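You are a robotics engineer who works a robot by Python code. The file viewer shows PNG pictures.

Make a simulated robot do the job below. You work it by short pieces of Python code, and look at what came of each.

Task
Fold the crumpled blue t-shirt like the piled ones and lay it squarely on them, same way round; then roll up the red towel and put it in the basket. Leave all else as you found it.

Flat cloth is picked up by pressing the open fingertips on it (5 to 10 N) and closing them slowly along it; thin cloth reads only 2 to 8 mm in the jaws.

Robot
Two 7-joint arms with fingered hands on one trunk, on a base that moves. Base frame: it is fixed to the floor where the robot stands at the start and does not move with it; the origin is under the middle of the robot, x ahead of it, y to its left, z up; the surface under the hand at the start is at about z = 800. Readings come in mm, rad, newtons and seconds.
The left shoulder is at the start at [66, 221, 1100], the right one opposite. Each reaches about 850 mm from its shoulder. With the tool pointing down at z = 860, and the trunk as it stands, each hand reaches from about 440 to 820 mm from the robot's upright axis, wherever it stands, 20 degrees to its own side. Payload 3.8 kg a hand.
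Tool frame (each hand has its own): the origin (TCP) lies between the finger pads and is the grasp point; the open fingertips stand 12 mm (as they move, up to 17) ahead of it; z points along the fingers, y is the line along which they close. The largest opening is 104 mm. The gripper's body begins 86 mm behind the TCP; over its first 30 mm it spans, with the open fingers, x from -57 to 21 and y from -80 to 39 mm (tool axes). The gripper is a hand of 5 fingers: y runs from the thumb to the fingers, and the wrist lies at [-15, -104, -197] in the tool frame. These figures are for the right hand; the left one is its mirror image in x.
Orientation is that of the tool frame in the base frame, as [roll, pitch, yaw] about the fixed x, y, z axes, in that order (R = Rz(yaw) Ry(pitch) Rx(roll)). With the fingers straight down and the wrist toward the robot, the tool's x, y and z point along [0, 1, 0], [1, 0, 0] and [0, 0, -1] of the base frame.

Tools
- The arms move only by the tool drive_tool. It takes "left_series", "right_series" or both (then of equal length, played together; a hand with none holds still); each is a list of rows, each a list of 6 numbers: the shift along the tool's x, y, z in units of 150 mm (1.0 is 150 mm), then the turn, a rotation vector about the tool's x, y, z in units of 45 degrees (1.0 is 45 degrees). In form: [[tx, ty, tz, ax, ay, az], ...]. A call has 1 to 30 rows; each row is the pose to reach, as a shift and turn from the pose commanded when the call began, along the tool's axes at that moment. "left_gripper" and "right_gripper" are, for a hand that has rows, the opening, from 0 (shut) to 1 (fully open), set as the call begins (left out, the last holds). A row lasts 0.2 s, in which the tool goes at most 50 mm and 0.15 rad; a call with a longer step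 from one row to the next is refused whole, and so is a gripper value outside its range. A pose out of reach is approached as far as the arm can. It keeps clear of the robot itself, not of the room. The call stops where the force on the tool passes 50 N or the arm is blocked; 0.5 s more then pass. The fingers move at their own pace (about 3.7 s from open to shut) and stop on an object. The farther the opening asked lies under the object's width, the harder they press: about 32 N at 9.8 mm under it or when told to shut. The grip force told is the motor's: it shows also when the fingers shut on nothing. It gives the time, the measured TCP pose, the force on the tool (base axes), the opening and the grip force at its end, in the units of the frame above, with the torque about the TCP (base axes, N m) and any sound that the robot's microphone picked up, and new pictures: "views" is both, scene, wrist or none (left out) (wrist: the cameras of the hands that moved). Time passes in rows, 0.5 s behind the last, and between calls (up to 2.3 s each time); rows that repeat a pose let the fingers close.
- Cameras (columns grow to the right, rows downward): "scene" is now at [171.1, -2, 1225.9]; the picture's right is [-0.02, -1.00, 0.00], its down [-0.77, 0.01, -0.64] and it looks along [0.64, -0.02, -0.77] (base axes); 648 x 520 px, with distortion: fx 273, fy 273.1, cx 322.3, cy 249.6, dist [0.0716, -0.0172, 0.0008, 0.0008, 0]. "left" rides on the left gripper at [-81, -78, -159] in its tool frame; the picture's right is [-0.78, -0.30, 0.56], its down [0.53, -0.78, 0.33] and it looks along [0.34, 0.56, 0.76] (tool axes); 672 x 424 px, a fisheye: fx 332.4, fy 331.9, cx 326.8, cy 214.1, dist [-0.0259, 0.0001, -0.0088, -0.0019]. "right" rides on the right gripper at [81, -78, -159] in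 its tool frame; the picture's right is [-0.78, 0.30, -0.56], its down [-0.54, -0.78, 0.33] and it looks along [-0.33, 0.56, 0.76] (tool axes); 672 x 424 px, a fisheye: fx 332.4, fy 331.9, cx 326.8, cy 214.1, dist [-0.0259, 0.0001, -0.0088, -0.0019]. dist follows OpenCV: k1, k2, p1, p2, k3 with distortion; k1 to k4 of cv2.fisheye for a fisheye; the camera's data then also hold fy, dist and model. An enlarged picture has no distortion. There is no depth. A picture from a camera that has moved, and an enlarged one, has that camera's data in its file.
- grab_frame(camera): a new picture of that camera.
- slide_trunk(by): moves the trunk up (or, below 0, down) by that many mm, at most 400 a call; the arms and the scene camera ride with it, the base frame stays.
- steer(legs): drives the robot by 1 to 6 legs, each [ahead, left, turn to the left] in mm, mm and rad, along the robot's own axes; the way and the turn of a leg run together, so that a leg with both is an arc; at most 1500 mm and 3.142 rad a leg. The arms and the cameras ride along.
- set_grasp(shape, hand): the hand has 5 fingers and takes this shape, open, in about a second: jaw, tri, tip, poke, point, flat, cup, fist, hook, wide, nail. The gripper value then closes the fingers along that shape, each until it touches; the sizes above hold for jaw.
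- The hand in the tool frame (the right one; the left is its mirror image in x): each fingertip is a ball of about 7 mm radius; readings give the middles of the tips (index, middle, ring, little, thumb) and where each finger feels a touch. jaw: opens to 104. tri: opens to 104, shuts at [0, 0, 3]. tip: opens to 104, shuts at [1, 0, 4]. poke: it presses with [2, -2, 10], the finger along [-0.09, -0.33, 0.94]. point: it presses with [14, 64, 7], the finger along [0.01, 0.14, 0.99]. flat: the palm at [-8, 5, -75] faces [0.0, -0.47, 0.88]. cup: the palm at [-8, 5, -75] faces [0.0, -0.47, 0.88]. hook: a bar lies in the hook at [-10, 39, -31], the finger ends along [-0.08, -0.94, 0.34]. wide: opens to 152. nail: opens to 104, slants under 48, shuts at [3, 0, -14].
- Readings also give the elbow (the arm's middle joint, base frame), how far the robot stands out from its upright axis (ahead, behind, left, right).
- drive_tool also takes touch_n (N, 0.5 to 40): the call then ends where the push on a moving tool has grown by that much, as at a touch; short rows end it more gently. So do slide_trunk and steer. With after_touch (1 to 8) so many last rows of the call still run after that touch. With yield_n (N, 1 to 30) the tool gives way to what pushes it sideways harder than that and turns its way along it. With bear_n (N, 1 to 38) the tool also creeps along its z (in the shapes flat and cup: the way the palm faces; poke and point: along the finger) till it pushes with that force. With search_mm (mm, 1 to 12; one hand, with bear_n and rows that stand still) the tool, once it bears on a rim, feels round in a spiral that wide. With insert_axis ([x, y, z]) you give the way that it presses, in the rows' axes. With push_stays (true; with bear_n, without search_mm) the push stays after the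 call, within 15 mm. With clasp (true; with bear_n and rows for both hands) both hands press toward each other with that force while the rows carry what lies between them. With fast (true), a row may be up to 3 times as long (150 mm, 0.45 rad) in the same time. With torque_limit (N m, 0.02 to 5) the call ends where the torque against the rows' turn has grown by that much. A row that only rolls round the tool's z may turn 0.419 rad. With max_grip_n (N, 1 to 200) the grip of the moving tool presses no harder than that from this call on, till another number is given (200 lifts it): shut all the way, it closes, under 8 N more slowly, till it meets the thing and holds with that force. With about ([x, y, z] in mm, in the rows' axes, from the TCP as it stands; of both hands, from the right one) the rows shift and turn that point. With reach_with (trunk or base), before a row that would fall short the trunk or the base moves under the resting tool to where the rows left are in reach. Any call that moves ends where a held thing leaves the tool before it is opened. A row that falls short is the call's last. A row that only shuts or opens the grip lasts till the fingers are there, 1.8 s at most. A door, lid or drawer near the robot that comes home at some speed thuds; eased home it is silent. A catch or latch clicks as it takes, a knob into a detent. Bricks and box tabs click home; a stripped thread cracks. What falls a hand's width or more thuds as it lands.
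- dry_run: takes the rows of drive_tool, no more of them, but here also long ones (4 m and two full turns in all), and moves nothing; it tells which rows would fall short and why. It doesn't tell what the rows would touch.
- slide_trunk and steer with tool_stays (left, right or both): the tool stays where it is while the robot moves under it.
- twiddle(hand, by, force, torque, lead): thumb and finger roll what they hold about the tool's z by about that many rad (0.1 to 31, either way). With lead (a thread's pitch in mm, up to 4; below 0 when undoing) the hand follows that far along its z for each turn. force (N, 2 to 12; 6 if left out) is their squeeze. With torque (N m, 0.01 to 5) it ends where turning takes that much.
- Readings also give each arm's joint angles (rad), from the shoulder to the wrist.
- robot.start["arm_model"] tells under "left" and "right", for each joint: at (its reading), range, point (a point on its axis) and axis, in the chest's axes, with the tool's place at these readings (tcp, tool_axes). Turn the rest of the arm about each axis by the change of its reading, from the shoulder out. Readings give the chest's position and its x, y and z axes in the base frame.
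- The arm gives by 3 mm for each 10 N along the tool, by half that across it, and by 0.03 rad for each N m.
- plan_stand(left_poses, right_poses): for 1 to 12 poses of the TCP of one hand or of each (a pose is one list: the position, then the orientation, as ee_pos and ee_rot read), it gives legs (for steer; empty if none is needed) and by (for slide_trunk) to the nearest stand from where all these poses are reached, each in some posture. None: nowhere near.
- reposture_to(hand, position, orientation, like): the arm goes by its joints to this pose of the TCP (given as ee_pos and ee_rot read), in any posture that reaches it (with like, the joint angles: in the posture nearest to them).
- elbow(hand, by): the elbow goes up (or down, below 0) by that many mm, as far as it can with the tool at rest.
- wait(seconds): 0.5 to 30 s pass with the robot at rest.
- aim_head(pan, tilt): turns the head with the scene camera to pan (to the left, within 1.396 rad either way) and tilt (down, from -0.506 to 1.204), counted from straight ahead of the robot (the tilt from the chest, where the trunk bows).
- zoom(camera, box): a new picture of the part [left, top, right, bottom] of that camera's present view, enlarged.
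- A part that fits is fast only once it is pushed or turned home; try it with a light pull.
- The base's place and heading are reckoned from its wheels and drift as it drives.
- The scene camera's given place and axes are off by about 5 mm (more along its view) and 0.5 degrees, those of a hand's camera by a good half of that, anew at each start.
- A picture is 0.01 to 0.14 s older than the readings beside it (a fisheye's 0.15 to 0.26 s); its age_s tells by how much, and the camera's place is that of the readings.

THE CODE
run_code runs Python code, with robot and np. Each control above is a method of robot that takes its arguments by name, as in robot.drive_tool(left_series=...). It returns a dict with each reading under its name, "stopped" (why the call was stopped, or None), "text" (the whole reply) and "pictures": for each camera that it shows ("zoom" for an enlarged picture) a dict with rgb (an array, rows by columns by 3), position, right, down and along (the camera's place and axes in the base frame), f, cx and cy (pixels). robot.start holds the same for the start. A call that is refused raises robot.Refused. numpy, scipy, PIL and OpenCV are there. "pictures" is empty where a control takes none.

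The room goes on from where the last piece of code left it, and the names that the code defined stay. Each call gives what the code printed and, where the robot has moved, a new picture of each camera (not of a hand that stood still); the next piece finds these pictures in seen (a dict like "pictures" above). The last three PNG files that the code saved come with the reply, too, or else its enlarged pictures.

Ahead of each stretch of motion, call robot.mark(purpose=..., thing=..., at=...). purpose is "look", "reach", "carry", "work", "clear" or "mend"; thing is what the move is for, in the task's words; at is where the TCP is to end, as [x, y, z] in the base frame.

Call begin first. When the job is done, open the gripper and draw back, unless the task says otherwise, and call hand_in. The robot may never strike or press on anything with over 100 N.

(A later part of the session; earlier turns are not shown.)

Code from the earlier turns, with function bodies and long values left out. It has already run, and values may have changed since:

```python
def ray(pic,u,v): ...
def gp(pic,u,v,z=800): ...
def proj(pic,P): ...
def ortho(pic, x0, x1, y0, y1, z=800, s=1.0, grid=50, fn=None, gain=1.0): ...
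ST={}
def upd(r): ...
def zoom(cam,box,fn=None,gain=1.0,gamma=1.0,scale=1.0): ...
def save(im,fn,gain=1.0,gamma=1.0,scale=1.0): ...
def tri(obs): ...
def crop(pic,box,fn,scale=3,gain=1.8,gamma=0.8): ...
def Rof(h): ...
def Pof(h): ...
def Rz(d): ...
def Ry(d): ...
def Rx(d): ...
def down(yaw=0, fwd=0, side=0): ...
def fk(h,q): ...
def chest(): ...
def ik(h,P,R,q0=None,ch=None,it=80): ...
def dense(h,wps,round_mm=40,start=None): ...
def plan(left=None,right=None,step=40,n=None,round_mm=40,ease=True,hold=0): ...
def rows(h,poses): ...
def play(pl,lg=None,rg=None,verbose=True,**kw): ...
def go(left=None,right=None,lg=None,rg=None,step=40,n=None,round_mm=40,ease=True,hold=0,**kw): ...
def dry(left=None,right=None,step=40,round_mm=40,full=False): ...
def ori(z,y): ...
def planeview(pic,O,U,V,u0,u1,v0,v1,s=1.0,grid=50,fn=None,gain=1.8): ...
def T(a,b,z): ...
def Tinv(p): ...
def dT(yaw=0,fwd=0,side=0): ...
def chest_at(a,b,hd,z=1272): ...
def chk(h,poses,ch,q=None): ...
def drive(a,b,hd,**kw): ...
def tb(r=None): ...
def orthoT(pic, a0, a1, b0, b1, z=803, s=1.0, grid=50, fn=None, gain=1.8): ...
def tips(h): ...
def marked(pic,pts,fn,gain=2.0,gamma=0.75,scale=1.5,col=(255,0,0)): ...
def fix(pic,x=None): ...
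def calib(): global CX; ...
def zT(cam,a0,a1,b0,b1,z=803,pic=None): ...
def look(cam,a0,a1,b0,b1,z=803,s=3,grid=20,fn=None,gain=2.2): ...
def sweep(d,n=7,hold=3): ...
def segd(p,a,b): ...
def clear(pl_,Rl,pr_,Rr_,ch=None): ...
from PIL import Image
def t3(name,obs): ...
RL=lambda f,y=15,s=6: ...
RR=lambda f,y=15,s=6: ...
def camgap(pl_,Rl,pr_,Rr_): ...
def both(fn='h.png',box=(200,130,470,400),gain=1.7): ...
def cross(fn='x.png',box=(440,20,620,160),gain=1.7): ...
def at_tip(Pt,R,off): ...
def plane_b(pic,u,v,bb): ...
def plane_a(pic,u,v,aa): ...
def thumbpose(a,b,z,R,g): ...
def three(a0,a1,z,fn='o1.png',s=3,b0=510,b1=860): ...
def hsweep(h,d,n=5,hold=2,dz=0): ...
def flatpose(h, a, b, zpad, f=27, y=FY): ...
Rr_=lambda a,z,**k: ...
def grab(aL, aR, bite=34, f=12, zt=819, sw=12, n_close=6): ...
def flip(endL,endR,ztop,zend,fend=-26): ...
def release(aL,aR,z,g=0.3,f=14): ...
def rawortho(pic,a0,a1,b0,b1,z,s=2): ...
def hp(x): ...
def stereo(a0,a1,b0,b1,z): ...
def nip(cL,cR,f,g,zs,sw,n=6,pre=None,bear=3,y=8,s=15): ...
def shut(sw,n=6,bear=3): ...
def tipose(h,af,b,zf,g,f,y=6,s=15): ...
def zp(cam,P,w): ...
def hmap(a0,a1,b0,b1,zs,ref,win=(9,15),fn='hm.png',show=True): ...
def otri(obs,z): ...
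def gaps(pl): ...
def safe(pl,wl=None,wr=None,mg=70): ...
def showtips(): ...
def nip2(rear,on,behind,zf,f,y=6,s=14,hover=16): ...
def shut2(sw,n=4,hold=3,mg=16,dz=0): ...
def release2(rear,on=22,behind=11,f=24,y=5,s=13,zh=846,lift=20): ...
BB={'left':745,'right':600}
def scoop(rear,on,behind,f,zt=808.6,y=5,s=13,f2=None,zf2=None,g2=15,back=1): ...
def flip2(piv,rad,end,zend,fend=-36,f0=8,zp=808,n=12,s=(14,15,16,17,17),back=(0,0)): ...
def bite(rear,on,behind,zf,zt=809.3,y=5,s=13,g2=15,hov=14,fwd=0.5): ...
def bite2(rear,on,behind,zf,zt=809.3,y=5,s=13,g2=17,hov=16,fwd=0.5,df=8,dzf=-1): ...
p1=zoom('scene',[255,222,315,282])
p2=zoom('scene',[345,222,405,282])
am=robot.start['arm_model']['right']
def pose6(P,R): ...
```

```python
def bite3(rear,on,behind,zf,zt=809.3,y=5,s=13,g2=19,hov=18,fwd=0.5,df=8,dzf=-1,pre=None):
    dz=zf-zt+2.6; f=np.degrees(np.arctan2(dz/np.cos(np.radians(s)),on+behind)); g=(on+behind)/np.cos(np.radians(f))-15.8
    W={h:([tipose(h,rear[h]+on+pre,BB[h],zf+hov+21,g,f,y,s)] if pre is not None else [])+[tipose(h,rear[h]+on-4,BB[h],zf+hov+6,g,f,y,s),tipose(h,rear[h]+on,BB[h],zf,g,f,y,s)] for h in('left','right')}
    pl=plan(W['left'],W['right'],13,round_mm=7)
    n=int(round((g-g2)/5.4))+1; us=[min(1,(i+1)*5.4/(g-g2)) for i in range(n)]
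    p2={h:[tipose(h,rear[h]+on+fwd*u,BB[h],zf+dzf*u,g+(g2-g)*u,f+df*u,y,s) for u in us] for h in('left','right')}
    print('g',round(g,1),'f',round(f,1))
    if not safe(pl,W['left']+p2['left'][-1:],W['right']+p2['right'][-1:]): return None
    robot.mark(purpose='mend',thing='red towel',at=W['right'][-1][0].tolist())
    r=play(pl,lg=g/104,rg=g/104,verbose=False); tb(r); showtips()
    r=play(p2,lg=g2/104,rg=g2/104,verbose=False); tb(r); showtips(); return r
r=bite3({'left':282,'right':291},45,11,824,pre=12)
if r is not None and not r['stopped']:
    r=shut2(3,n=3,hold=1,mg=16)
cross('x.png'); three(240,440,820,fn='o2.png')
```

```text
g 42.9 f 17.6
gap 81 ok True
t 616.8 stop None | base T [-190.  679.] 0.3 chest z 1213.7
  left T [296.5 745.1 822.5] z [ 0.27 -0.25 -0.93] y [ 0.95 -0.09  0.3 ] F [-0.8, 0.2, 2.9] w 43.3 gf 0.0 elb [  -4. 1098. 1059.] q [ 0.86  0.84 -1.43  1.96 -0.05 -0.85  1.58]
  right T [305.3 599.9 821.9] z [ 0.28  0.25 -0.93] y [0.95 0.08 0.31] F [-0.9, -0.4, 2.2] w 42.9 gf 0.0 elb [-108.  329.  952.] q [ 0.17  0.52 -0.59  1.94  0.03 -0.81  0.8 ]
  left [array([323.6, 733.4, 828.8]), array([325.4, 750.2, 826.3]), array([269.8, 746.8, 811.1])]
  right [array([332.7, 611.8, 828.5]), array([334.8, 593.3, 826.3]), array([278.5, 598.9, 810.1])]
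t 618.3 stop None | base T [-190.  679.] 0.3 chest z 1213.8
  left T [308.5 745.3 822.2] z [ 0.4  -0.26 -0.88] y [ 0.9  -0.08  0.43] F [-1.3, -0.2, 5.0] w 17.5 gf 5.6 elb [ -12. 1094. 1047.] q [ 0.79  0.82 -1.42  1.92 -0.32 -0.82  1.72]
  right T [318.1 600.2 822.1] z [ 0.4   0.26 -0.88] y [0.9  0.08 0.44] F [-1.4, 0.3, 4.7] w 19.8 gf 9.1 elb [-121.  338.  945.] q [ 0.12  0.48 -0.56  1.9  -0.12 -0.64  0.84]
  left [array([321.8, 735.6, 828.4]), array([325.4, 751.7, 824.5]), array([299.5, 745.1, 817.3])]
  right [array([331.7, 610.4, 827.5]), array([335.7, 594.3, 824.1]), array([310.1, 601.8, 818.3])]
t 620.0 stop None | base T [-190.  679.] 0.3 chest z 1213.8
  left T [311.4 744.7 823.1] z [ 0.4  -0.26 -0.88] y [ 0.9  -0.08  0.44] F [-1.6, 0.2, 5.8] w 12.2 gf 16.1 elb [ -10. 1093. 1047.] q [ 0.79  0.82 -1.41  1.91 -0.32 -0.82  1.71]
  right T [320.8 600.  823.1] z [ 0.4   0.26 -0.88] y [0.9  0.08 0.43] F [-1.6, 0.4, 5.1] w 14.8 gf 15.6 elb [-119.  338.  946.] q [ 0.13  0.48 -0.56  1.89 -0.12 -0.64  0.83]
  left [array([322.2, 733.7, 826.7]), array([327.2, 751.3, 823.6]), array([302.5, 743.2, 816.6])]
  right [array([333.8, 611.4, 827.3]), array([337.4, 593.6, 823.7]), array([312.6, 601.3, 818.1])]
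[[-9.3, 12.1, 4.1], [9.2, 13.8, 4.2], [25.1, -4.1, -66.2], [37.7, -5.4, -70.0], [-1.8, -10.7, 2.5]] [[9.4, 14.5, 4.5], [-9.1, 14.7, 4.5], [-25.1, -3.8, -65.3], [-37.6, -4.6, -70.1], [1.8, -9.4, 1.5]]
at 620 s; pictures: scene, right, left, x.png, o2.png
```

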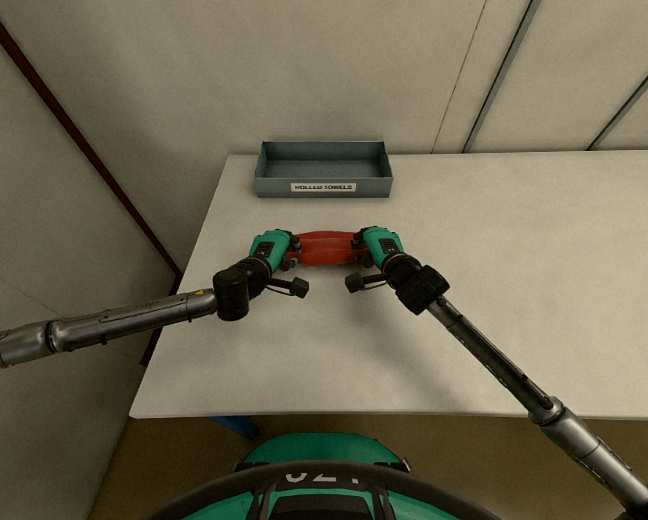

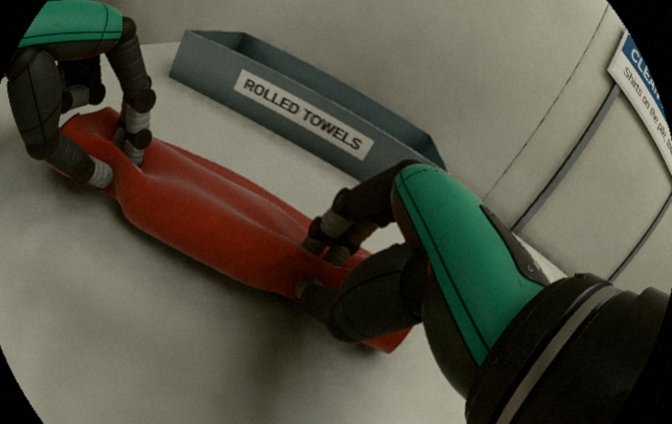

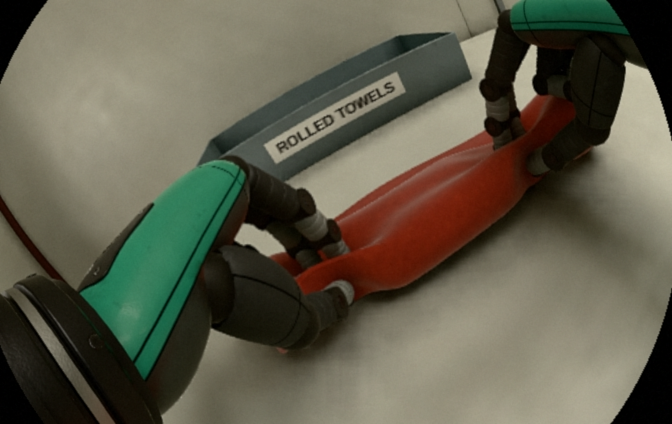

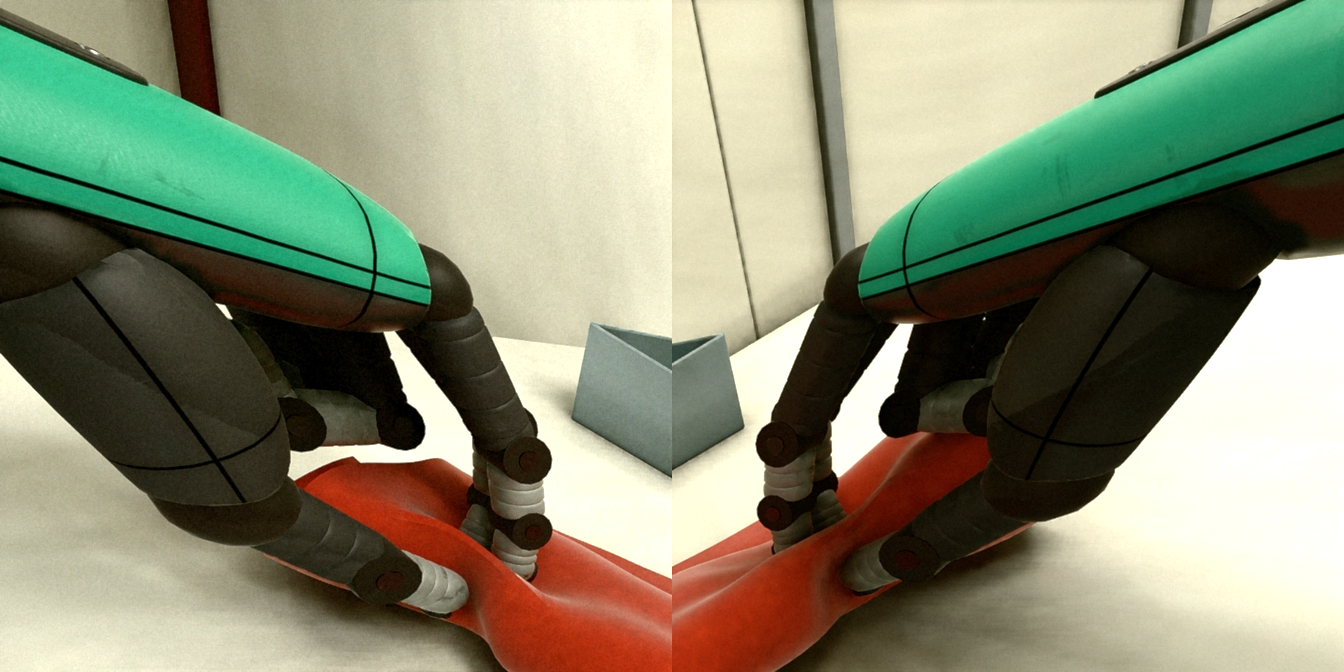

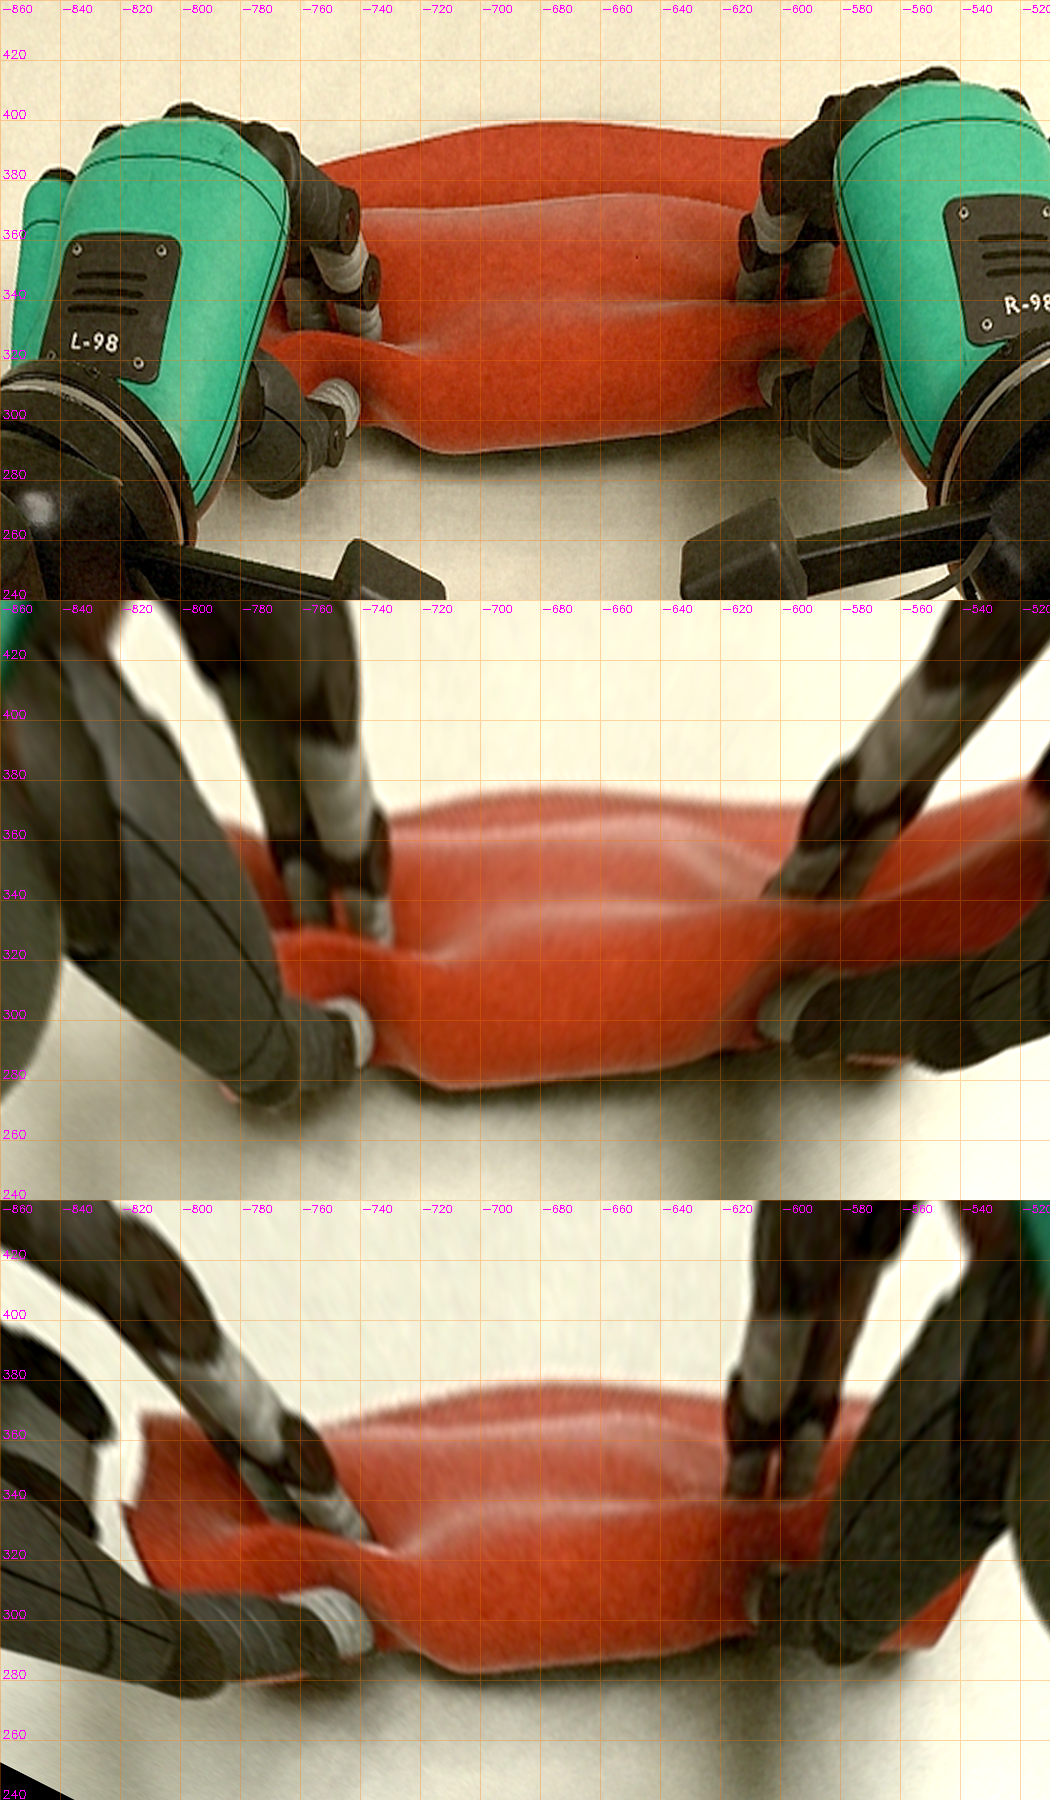

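```python
def flip3(F,L,extra=6,thend=167,fs=(24,12,-4,-19,-32,-38),n=19,zc=816,purpose='work'):
    W={}
    for h,RF in(('left',RL),('right',RR)):
        b_=Tinv(Pof(h))[1]; c0=F[h]-17; w=[]
        for i,th in enumerate((30,60,90,120,148,thend)):
            t=np.radians(th); w.append((T(c0+17*t-L*np.cos(t)+extra*(th/thend)**2,b_,zc+L*np.sin(t)),RF(fs[i],[5,5,4,3,2,2][i],[13,14,15,16,17,17][i])))
        W[h]=w
    print([Tinv(p).round()[[0,2]].tolist() for p,R in W['left']],[Tinv(p).round()[[0,2]].tolist() for p,R in W['right']])
    pl=plan(W['left'],W['right'],n=n,round_mm=5)
    if not safe(pl,W['left'],W['right'],mg=68): return None
    robot.mark(purpose=purpose,thing='red towel',at=W['right'][-1][0].tolist())
    r=play(pl,verbose=False); tb(r); showtips(); return r
r=flip3({'left':312,'right':317},38)
three(280,480,820,fn='o2.png')
p1=zoom('scene',[250,205,315,270]); p2=zoom('scene',[345,205,410,270])
Image.fromarray(np.clip(np.hstack([p1['rgb'],p2['rgb']])*1.8,0,255).astype(np.uint8)).save('e.png')
```

```text
[[271.0, 835.0], [295.0, 849.0], [323.0, 854.0], [353.0, 849.0], [376.0, 836.0], [388.0, 825.0]] [[276.0, 835.0], [300.0, 849.0], [328.0, 854.0], [358.0, 849.0], [381.0, 836.0], [393.0, 825.0]]
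gap 79 ok True
t 624.4 stop None | base T [-190.  679.] 0.3 chest z 1213.7
  left T [388.  744.9 823.6] z [-0.61 -0.28 -0.74] y [ 0.78 -0.02 -0.63] F [0.5, 1.1, 5.7] w 6.5 gf 15.6 elb [ 118.  908. 1112.] q [ 1.28  0.12 -1.29  0.51  1.43 -1.29  0.47]
  right T [393.  600.4 823.8] z [-0.6   0.28 -0.75] y [ 0.79  0.03 -0.62] F [-1.2, 0.2, 5.0] w 13.3 gf 16.1 elb [ 110.  467. 1089.] q [ 1.14  0.03 -0.57  0.49  0.74 -1.43  0.35]
  left [array([394.7, 734.6, 817.5]), array([390.4, 753.8, 814.2]), array([377.3, 744.3, 829.3])]
  right [array([401.3, 609. , 816. ]), array([398.8, 593. , 812.8]), array([382.8, 600.3, 830.4])]
at 624 s; pictures: scene, right, left, o2.png, e.png
```

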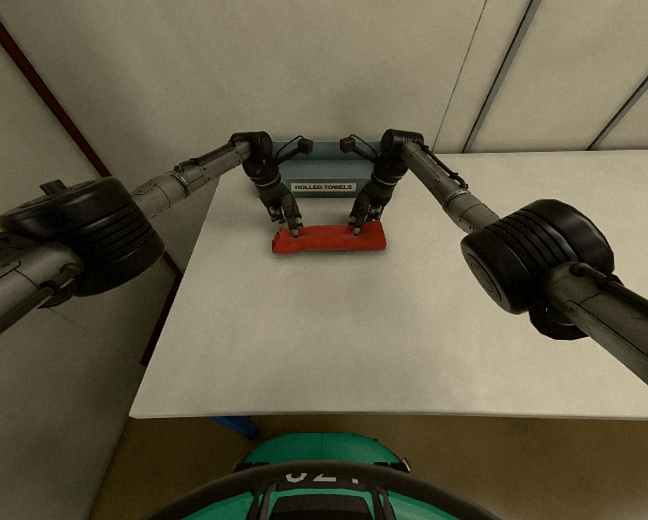

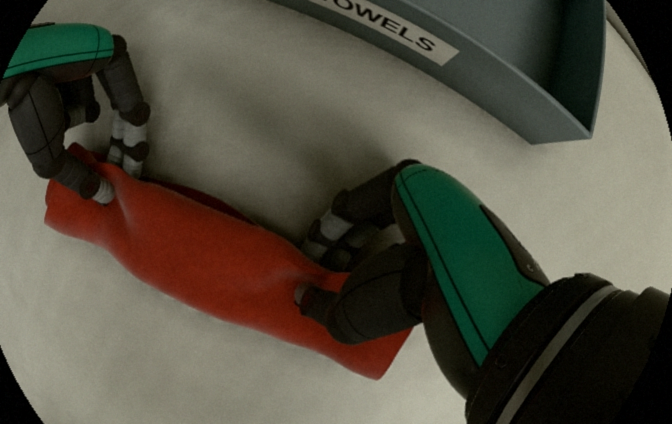

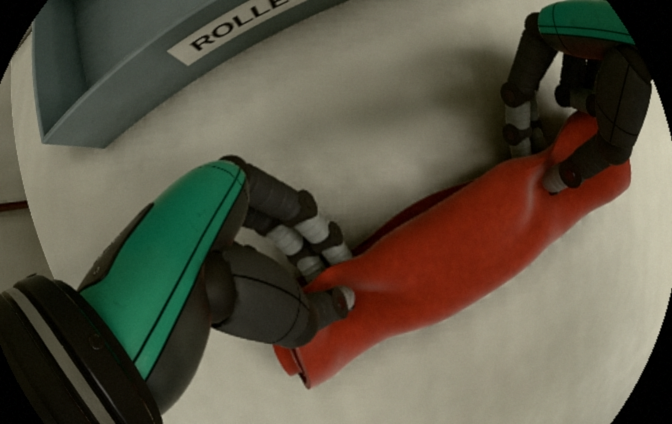

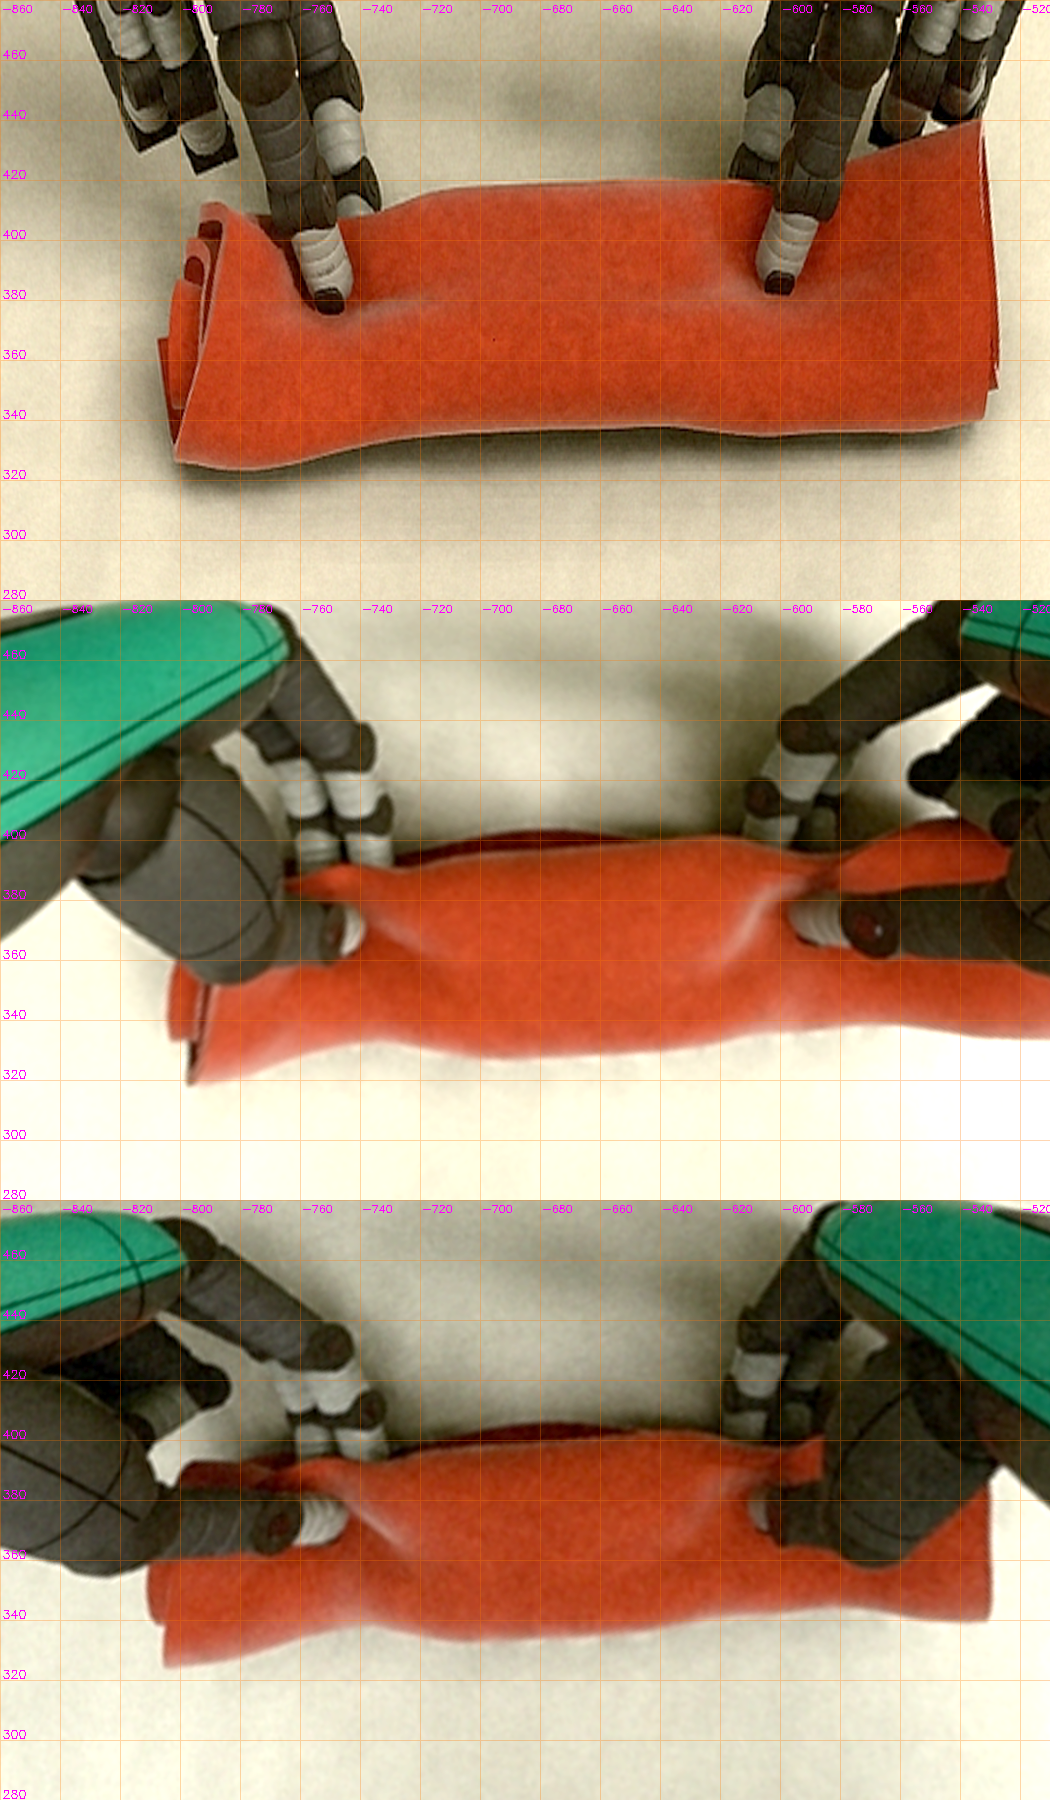

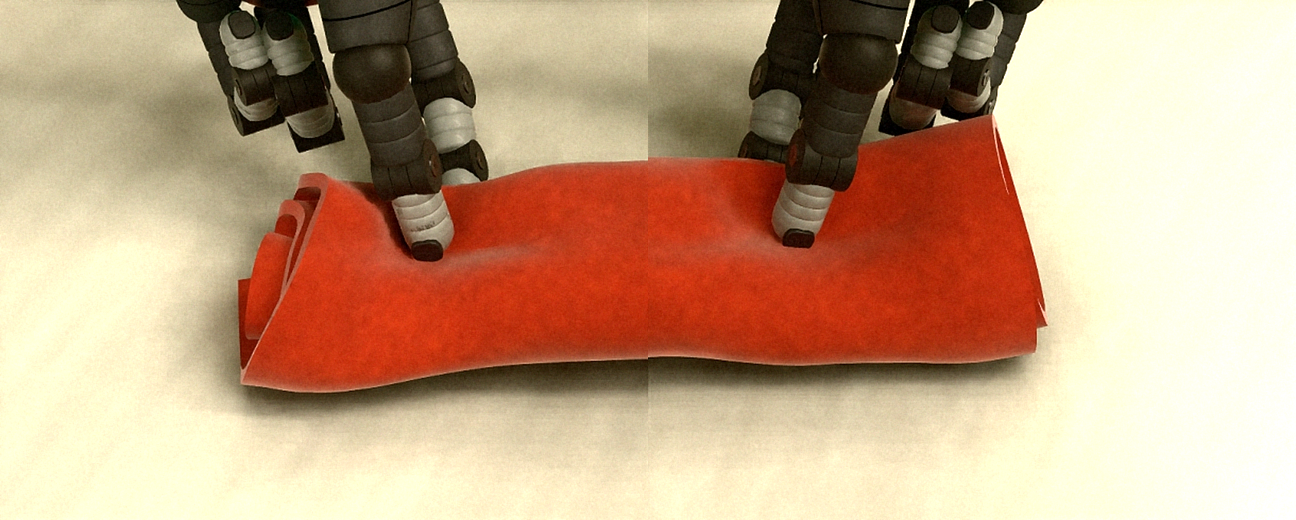

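```python
def thumbpose(h,at,b,zt,g,f,y=2,s=17):
    R=(RL if h=='left' else RR)(f,y,s); off=np.array([0,-(g/2+7.5),2.2]); q=Tinv(T(at,b,zt)-R@off)
    return (T(q[0],b,q[2]),R)
fs=[-36,-31,-25,-20,-16,-13,-12,-12]; gs=[10,15,21,26,32,37,42,42]; ad=[1,4,8,12,16,19,21,22]; dz=[0,0,0,-1,-2,-3,-4,-4]
TH={h:Tinv(tips(h)[4]) for h in('left','right')}
pl={h:[thumbpose(h,TH[h][0]+ad[i],BB[h],830+dz[i],gs[i],fs[i]) for i in range(8)] for h in('left','right')}
print([Tinv(p).round(1)[[0,2]].tolist() for p,R in pl['right']])
d=robot.dry_run(left_series=rows('left',pl['left']),right_series=rows('right',pl['right'])); print(d['text'][:120],gaps(pl))
if d['text'].startswith('every'):
    robot.mark(purpose='work',thing='red towel',at=pl['right'][-1][0].tolist())
    r=play(pl,lg=42/104,rg=42/104,verbose=False); tb(r); showtips()
three(280,480,820,fn='o2.png')
p1=zoom('scene',[250,205,315,270]); p2=zoom('scene',[345,205,410,270])
Image.fromarray(np.clip(np.hstack([p1['rgb'],p2['rgb']])*1.8,0,255).astype(np.uint8)).save('e.png')
```

```text
[[395.1, 824.4], [400.7, 824.1], [408.0, 824.3], [414.8, 824.0], [421.9, 823.5], [427.6, 823.2], [432.1, 822.1], [433.1, 822.1]]
every row is in reach
left fingertips at the last pose, as now bent (base frame): [[678.0, 359.0, 817.0], [675.0, 377.0, [80, 82, 83, 84, 85, 86, 86, 86]
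t 626.4 stop None | base T [-190.  679.] 0.3 chest z 1213.9
  left T [427.8 744.8 822.3] z [-0.21 -0.28 -0.94] y [ 0.98 -0.04 -0.2 ] F [-1.7, 0.1, 6.0] w 42.2 gf 0.0 elb [  97.  991. 1097.] q [ 1.21  0.41 -1.39  1.07  1.14 -0.87  0.77]
  right T [433.2 599.6 822.7] z [-0.21  0.28 -0.94] y [ 0.98  0.03 -0.21] F [-1.9, 0.8, 4.8] w 42.9 gf 0.0 elb [  63.  418. 1021.] q [ 0.85  0.2  -0.58  1.05  0.6  -1.16  0.47]
  left [array([454.3, 733.8, 815.5]), array([454. , 751.2, 810.8]), array([397.6, 745.3, 825.9])]
  right [array([460.3, 609.9, 815.1]), array([458.8, 593.8, 810.8]), array([403.1, 599.5, 825.8])]
at 627 s; pictures: scene, right, left, o2.png, e.png
```

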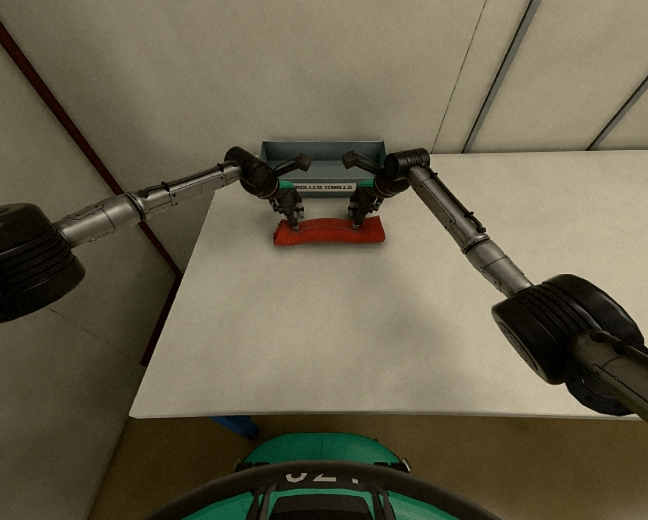

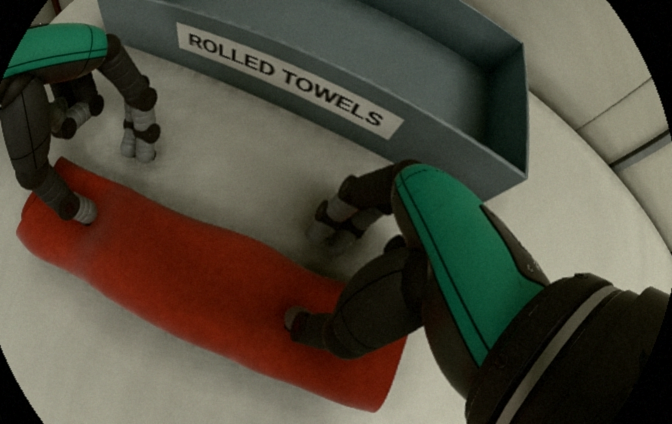

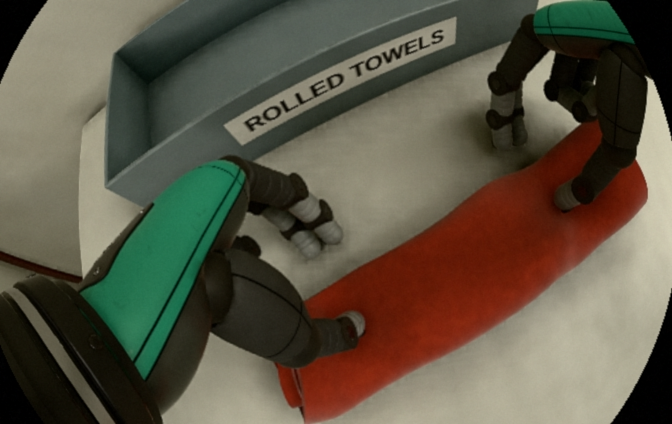

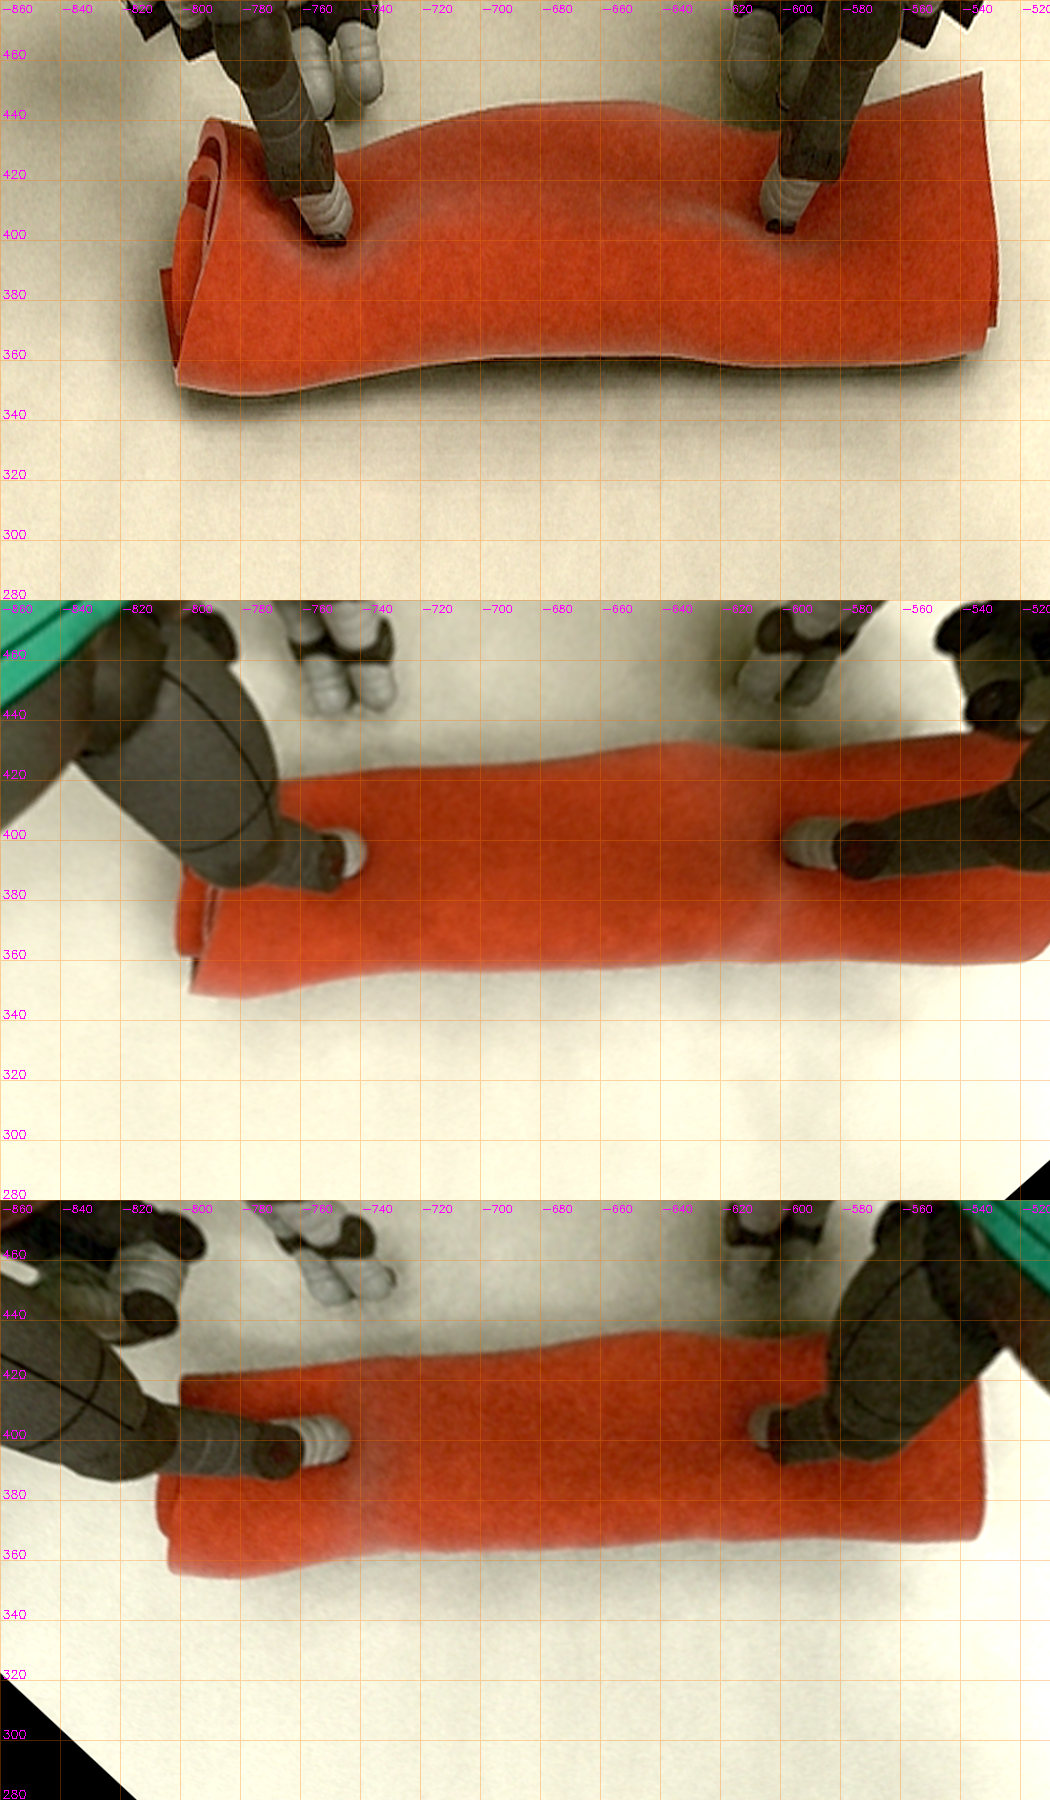

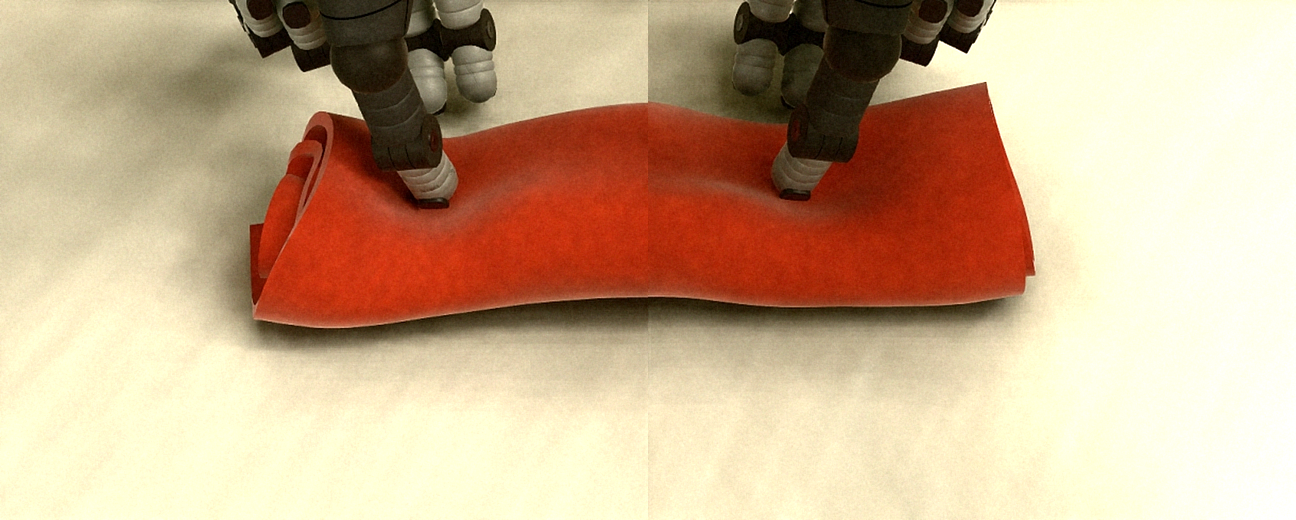

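```python
def liftback(h,rear,g=43,f=18,zf=872,on=43):
    t0=Tinv(tips(h)[4]); RF=RL if h=='left' else RR
    return [thumbpose(h,t0[0]+1,BB[h],t0[2]+22,g,-11),thumbpose(h,t0[0]-2,BB[h],868,g,-4,3,16),thumbpose(h,rear+8,BB[h],866,g,10,4,14),tipose(h,rear+on,BB[h],zf,g,f,5,13)]
WR=liftback('right',362)
pl=plan(None,WR,step=16,round_mm=8)
print(len(pl['right']),[round(camgap(Pof('left'),Rof('left'),p,R)) for p,R in pl['right']])
d=dry(None,WR,25)
if d['text'].startswith('every'):
    robot.mark(purpose='reach',thing='red towel',at=WR[-1][0].tolist())
    r=play(pl,verbose=False); tb(r); showtips()
three(280,480,820,fn='o2.png')
cross('x.png',box=(400,20,660,260))
```

```text
15 [85, 87, 89, 91, 95, 98, 102, 107, 114, 122, 131, 141, 151, 160, 164]
dry 10 rows: every row is in reach
right fingertips at the last pose, as now bent (base frame): [[649.0, 233.0, 872.0], [653.0, 216.0, 868.0], [608.0, 180.0, 908.0], [608.0, 167.0, 911.0], [598.0, 216.0, 854.0]]
t 630.3 stop None | base T [-190.  679.] 0.3 chest z 1213.3
  left T [428.6 744.6 822.2] z [-0.21 -0.28 -0.94] y [ 0.98 -0.04 -0.2 ] F [0.3, -0.8, 5.5] w 42.6 gf 0.1 elb [  97.  992. 1096.] q [ 1.21  0.42 -1.39  1.08  1.14 -0.87  0.78]
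  right T [375.3 599.  865.5] z [ 0.28  0.26 -0.92] y [0.95 0.09 0.31] F [-0.1, 0.4, -0.5] w 41.8 gf 0.1 elb [-47. 343. 963.] q [ 0.4   0.46 -0.58  1.79  0.21 -0.86  0.69]
  left [array([455.1, 733.5, 815.4]), array([454.7, 751. , 810.7]), array([399.9, 744.7, 824.8])]
  right [array([402. , 610.8, 872.3]), array([403.7, 594.6, 868.5]), array([348.4, 597.9, 853.8])]
Traceback (most recent call last):
  File "code222", line 12, in <module>
    cross('x.png',box=(400,20,660,260))
    ~~~~~^^^^^^^^^^^^^^^^^^^^^^^^^^^^^^
  File "code103", line 10, in cross
    a=zoom('left',list(box)); b=zoom('right',[654-box[2],box[1],654-box[0],box[3]]); HP['xl']=a; HP['xr']=b
                                ~~~~^^^^^^^^^^^^^^^^^^^^^^^^^^^^^^^^^^^^^^^^^^^^^^^
  File "code5", line 3, in zoom
    p=robot.zoom(camera=cam,box=[int(b) for b in box])['pictures']['zoom']
      ~~~~~~~~~~^^^^^^^^^^^^^^^^^^^^^^^^^^^^^^^^^^^^^^
Refused: -6 is not a number from 0 to 672
at 630 s; pictures: scene, right, o2.png
```

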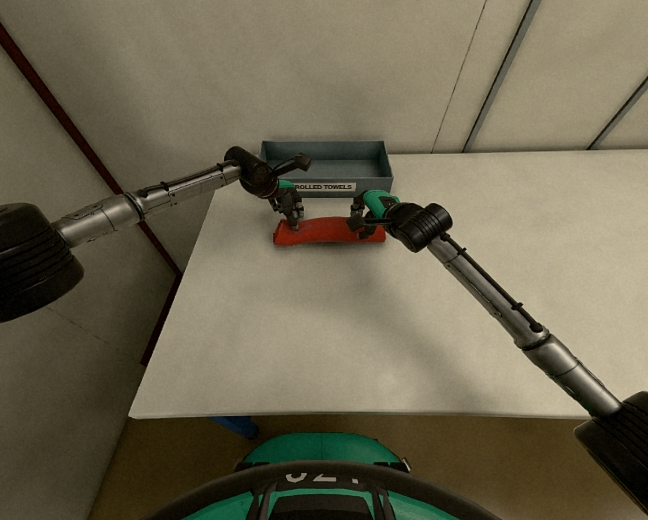

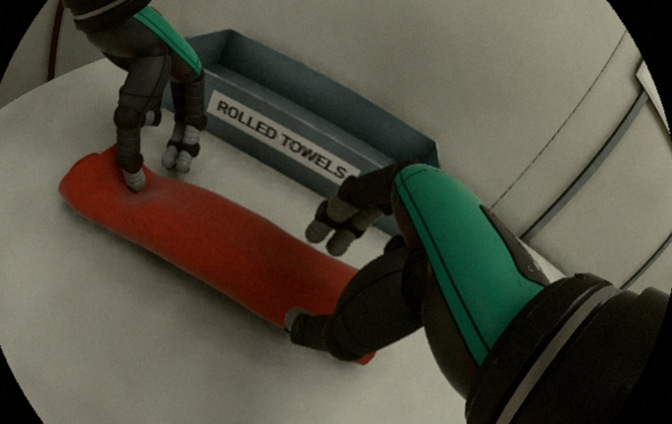

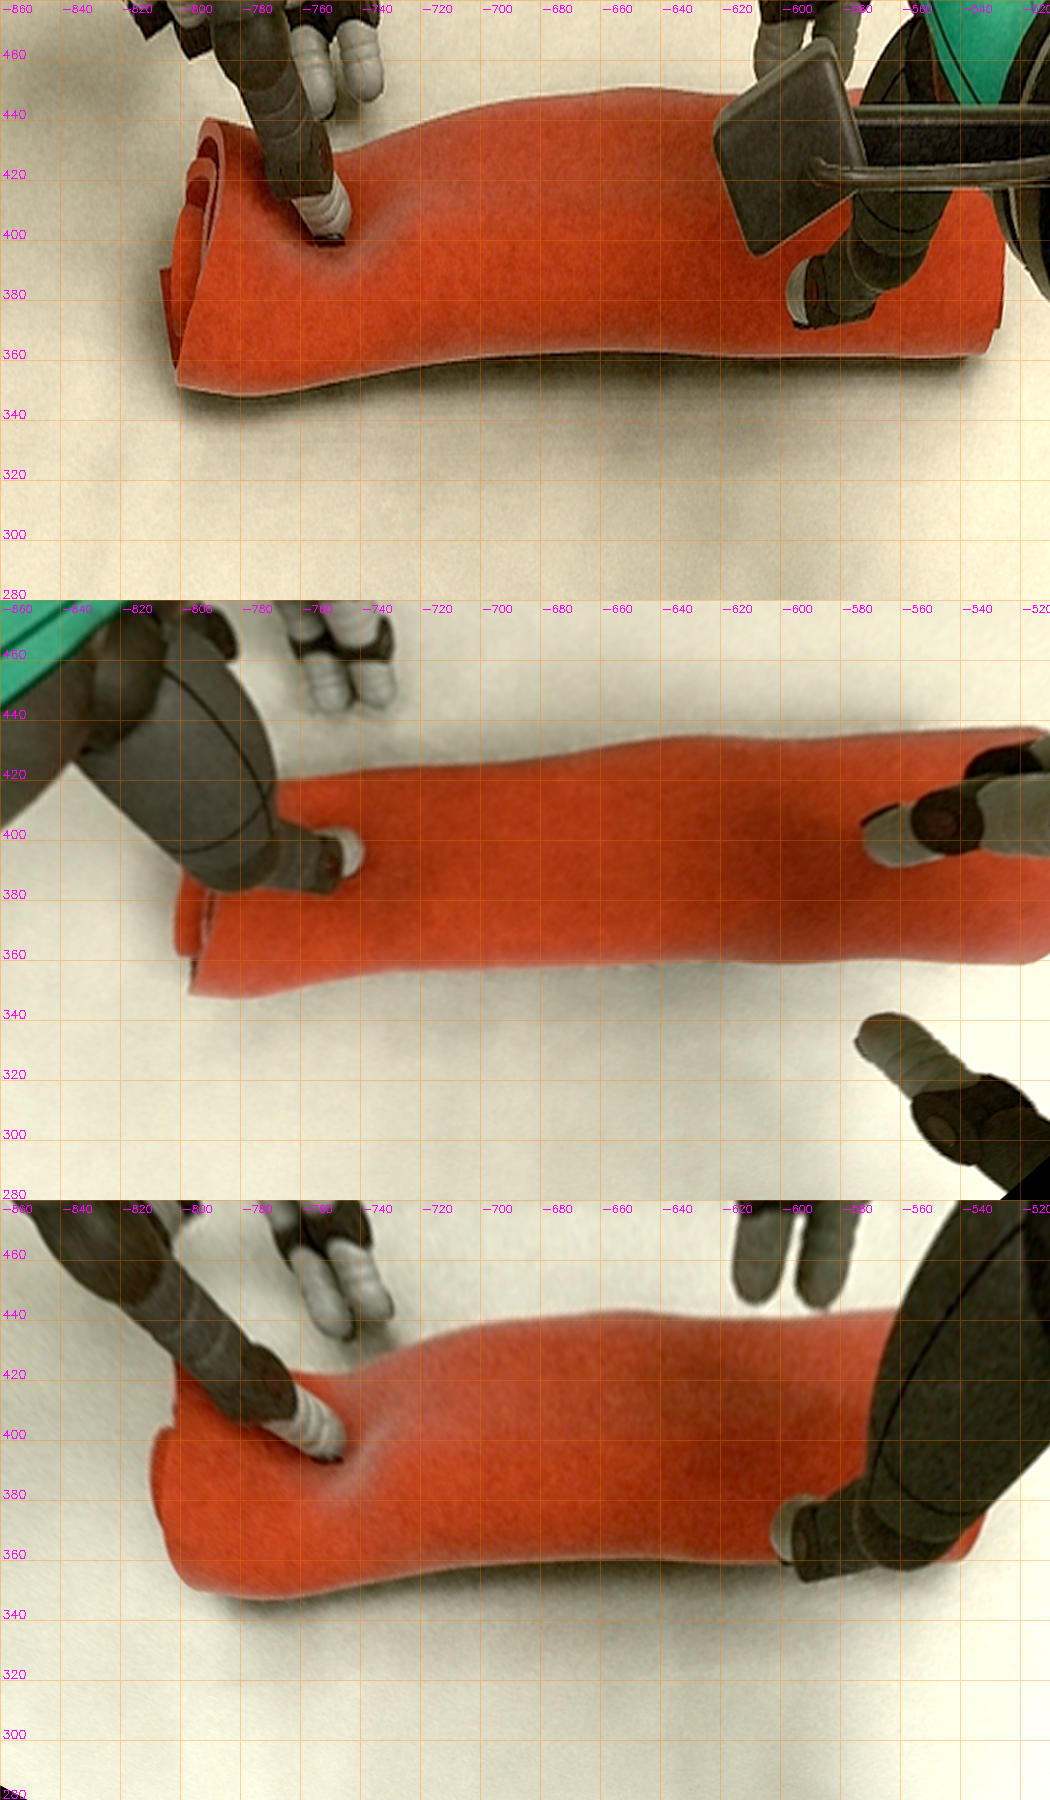

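```python
WL=liftback('left',355)
pl=plan(WL,None,step=16,round_mm=8)
print(len(pl['left']),[round(camgap(p,R,Pof('right'),Rof('right'))) for p,R in pl['left']])
d=dry(WL,None,25)
if d['text'].startswith('every'):
    robot.mark(purpose='reach',thing='red towel',at=WL[-1][0].tolist())
    r=play(pl,verbose=False); tb(r); showtips()
three(280,480,820,fn='o2.png')
cross('x.png',box=(400,20,650,260))
```

```text
15 [167, 167, 163, 157, 150, 140, 129, 119, 109, 101, 94, 88, 85, 84, 84]
dry 10 rows: every row is in reach
left fingertips at the last pose, as now bent (base frame): [[636.0, 354.0, 873.0], [637.0, 372.0, 869.0], [588.0, 402.0, 910.0], [586.0, 415.0, 914.0], [582.0, 365.0, 854.0]]
t 633.6 stop None | base T [-190.  679.] 0.3 chest z 1214.0
  left T [367.6 745.6 865.6] z [ 0.28 -0.25 -0.93] y [ 0.95 -0.09  0.31] F [-0.1, 0.3, 0.2] w 41.4 gf 0.0 elb [  31. 1083. 1081.] q [ 1.03  0.77 -1.42  1.81  0.17 -0.8   1.45]
  right T [375.8 599.3 865. ] z [ 0.28  0.26 -0.92] y [0.95 0.09 0.31] F [-0.1, 0.2, -0.5] w 41.8 gf 0.0 elb [-47. 344. 964.] q [ 0.4   0.46 -0.59  1.79  0.21 -0.86  0.69]
  left [array([393.6, 733.4, 872.4]), array([396.3, 750.9, 869. ]), array([341.5, 747.2, 853.6])]
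  right [array([402.5, 611.2, 871.8]), array([404.2, 595. , 868. ]), array([348.9, 598.2, 853.4])]
at 634 s; pictures: scene, left, o2.png, x.png
```

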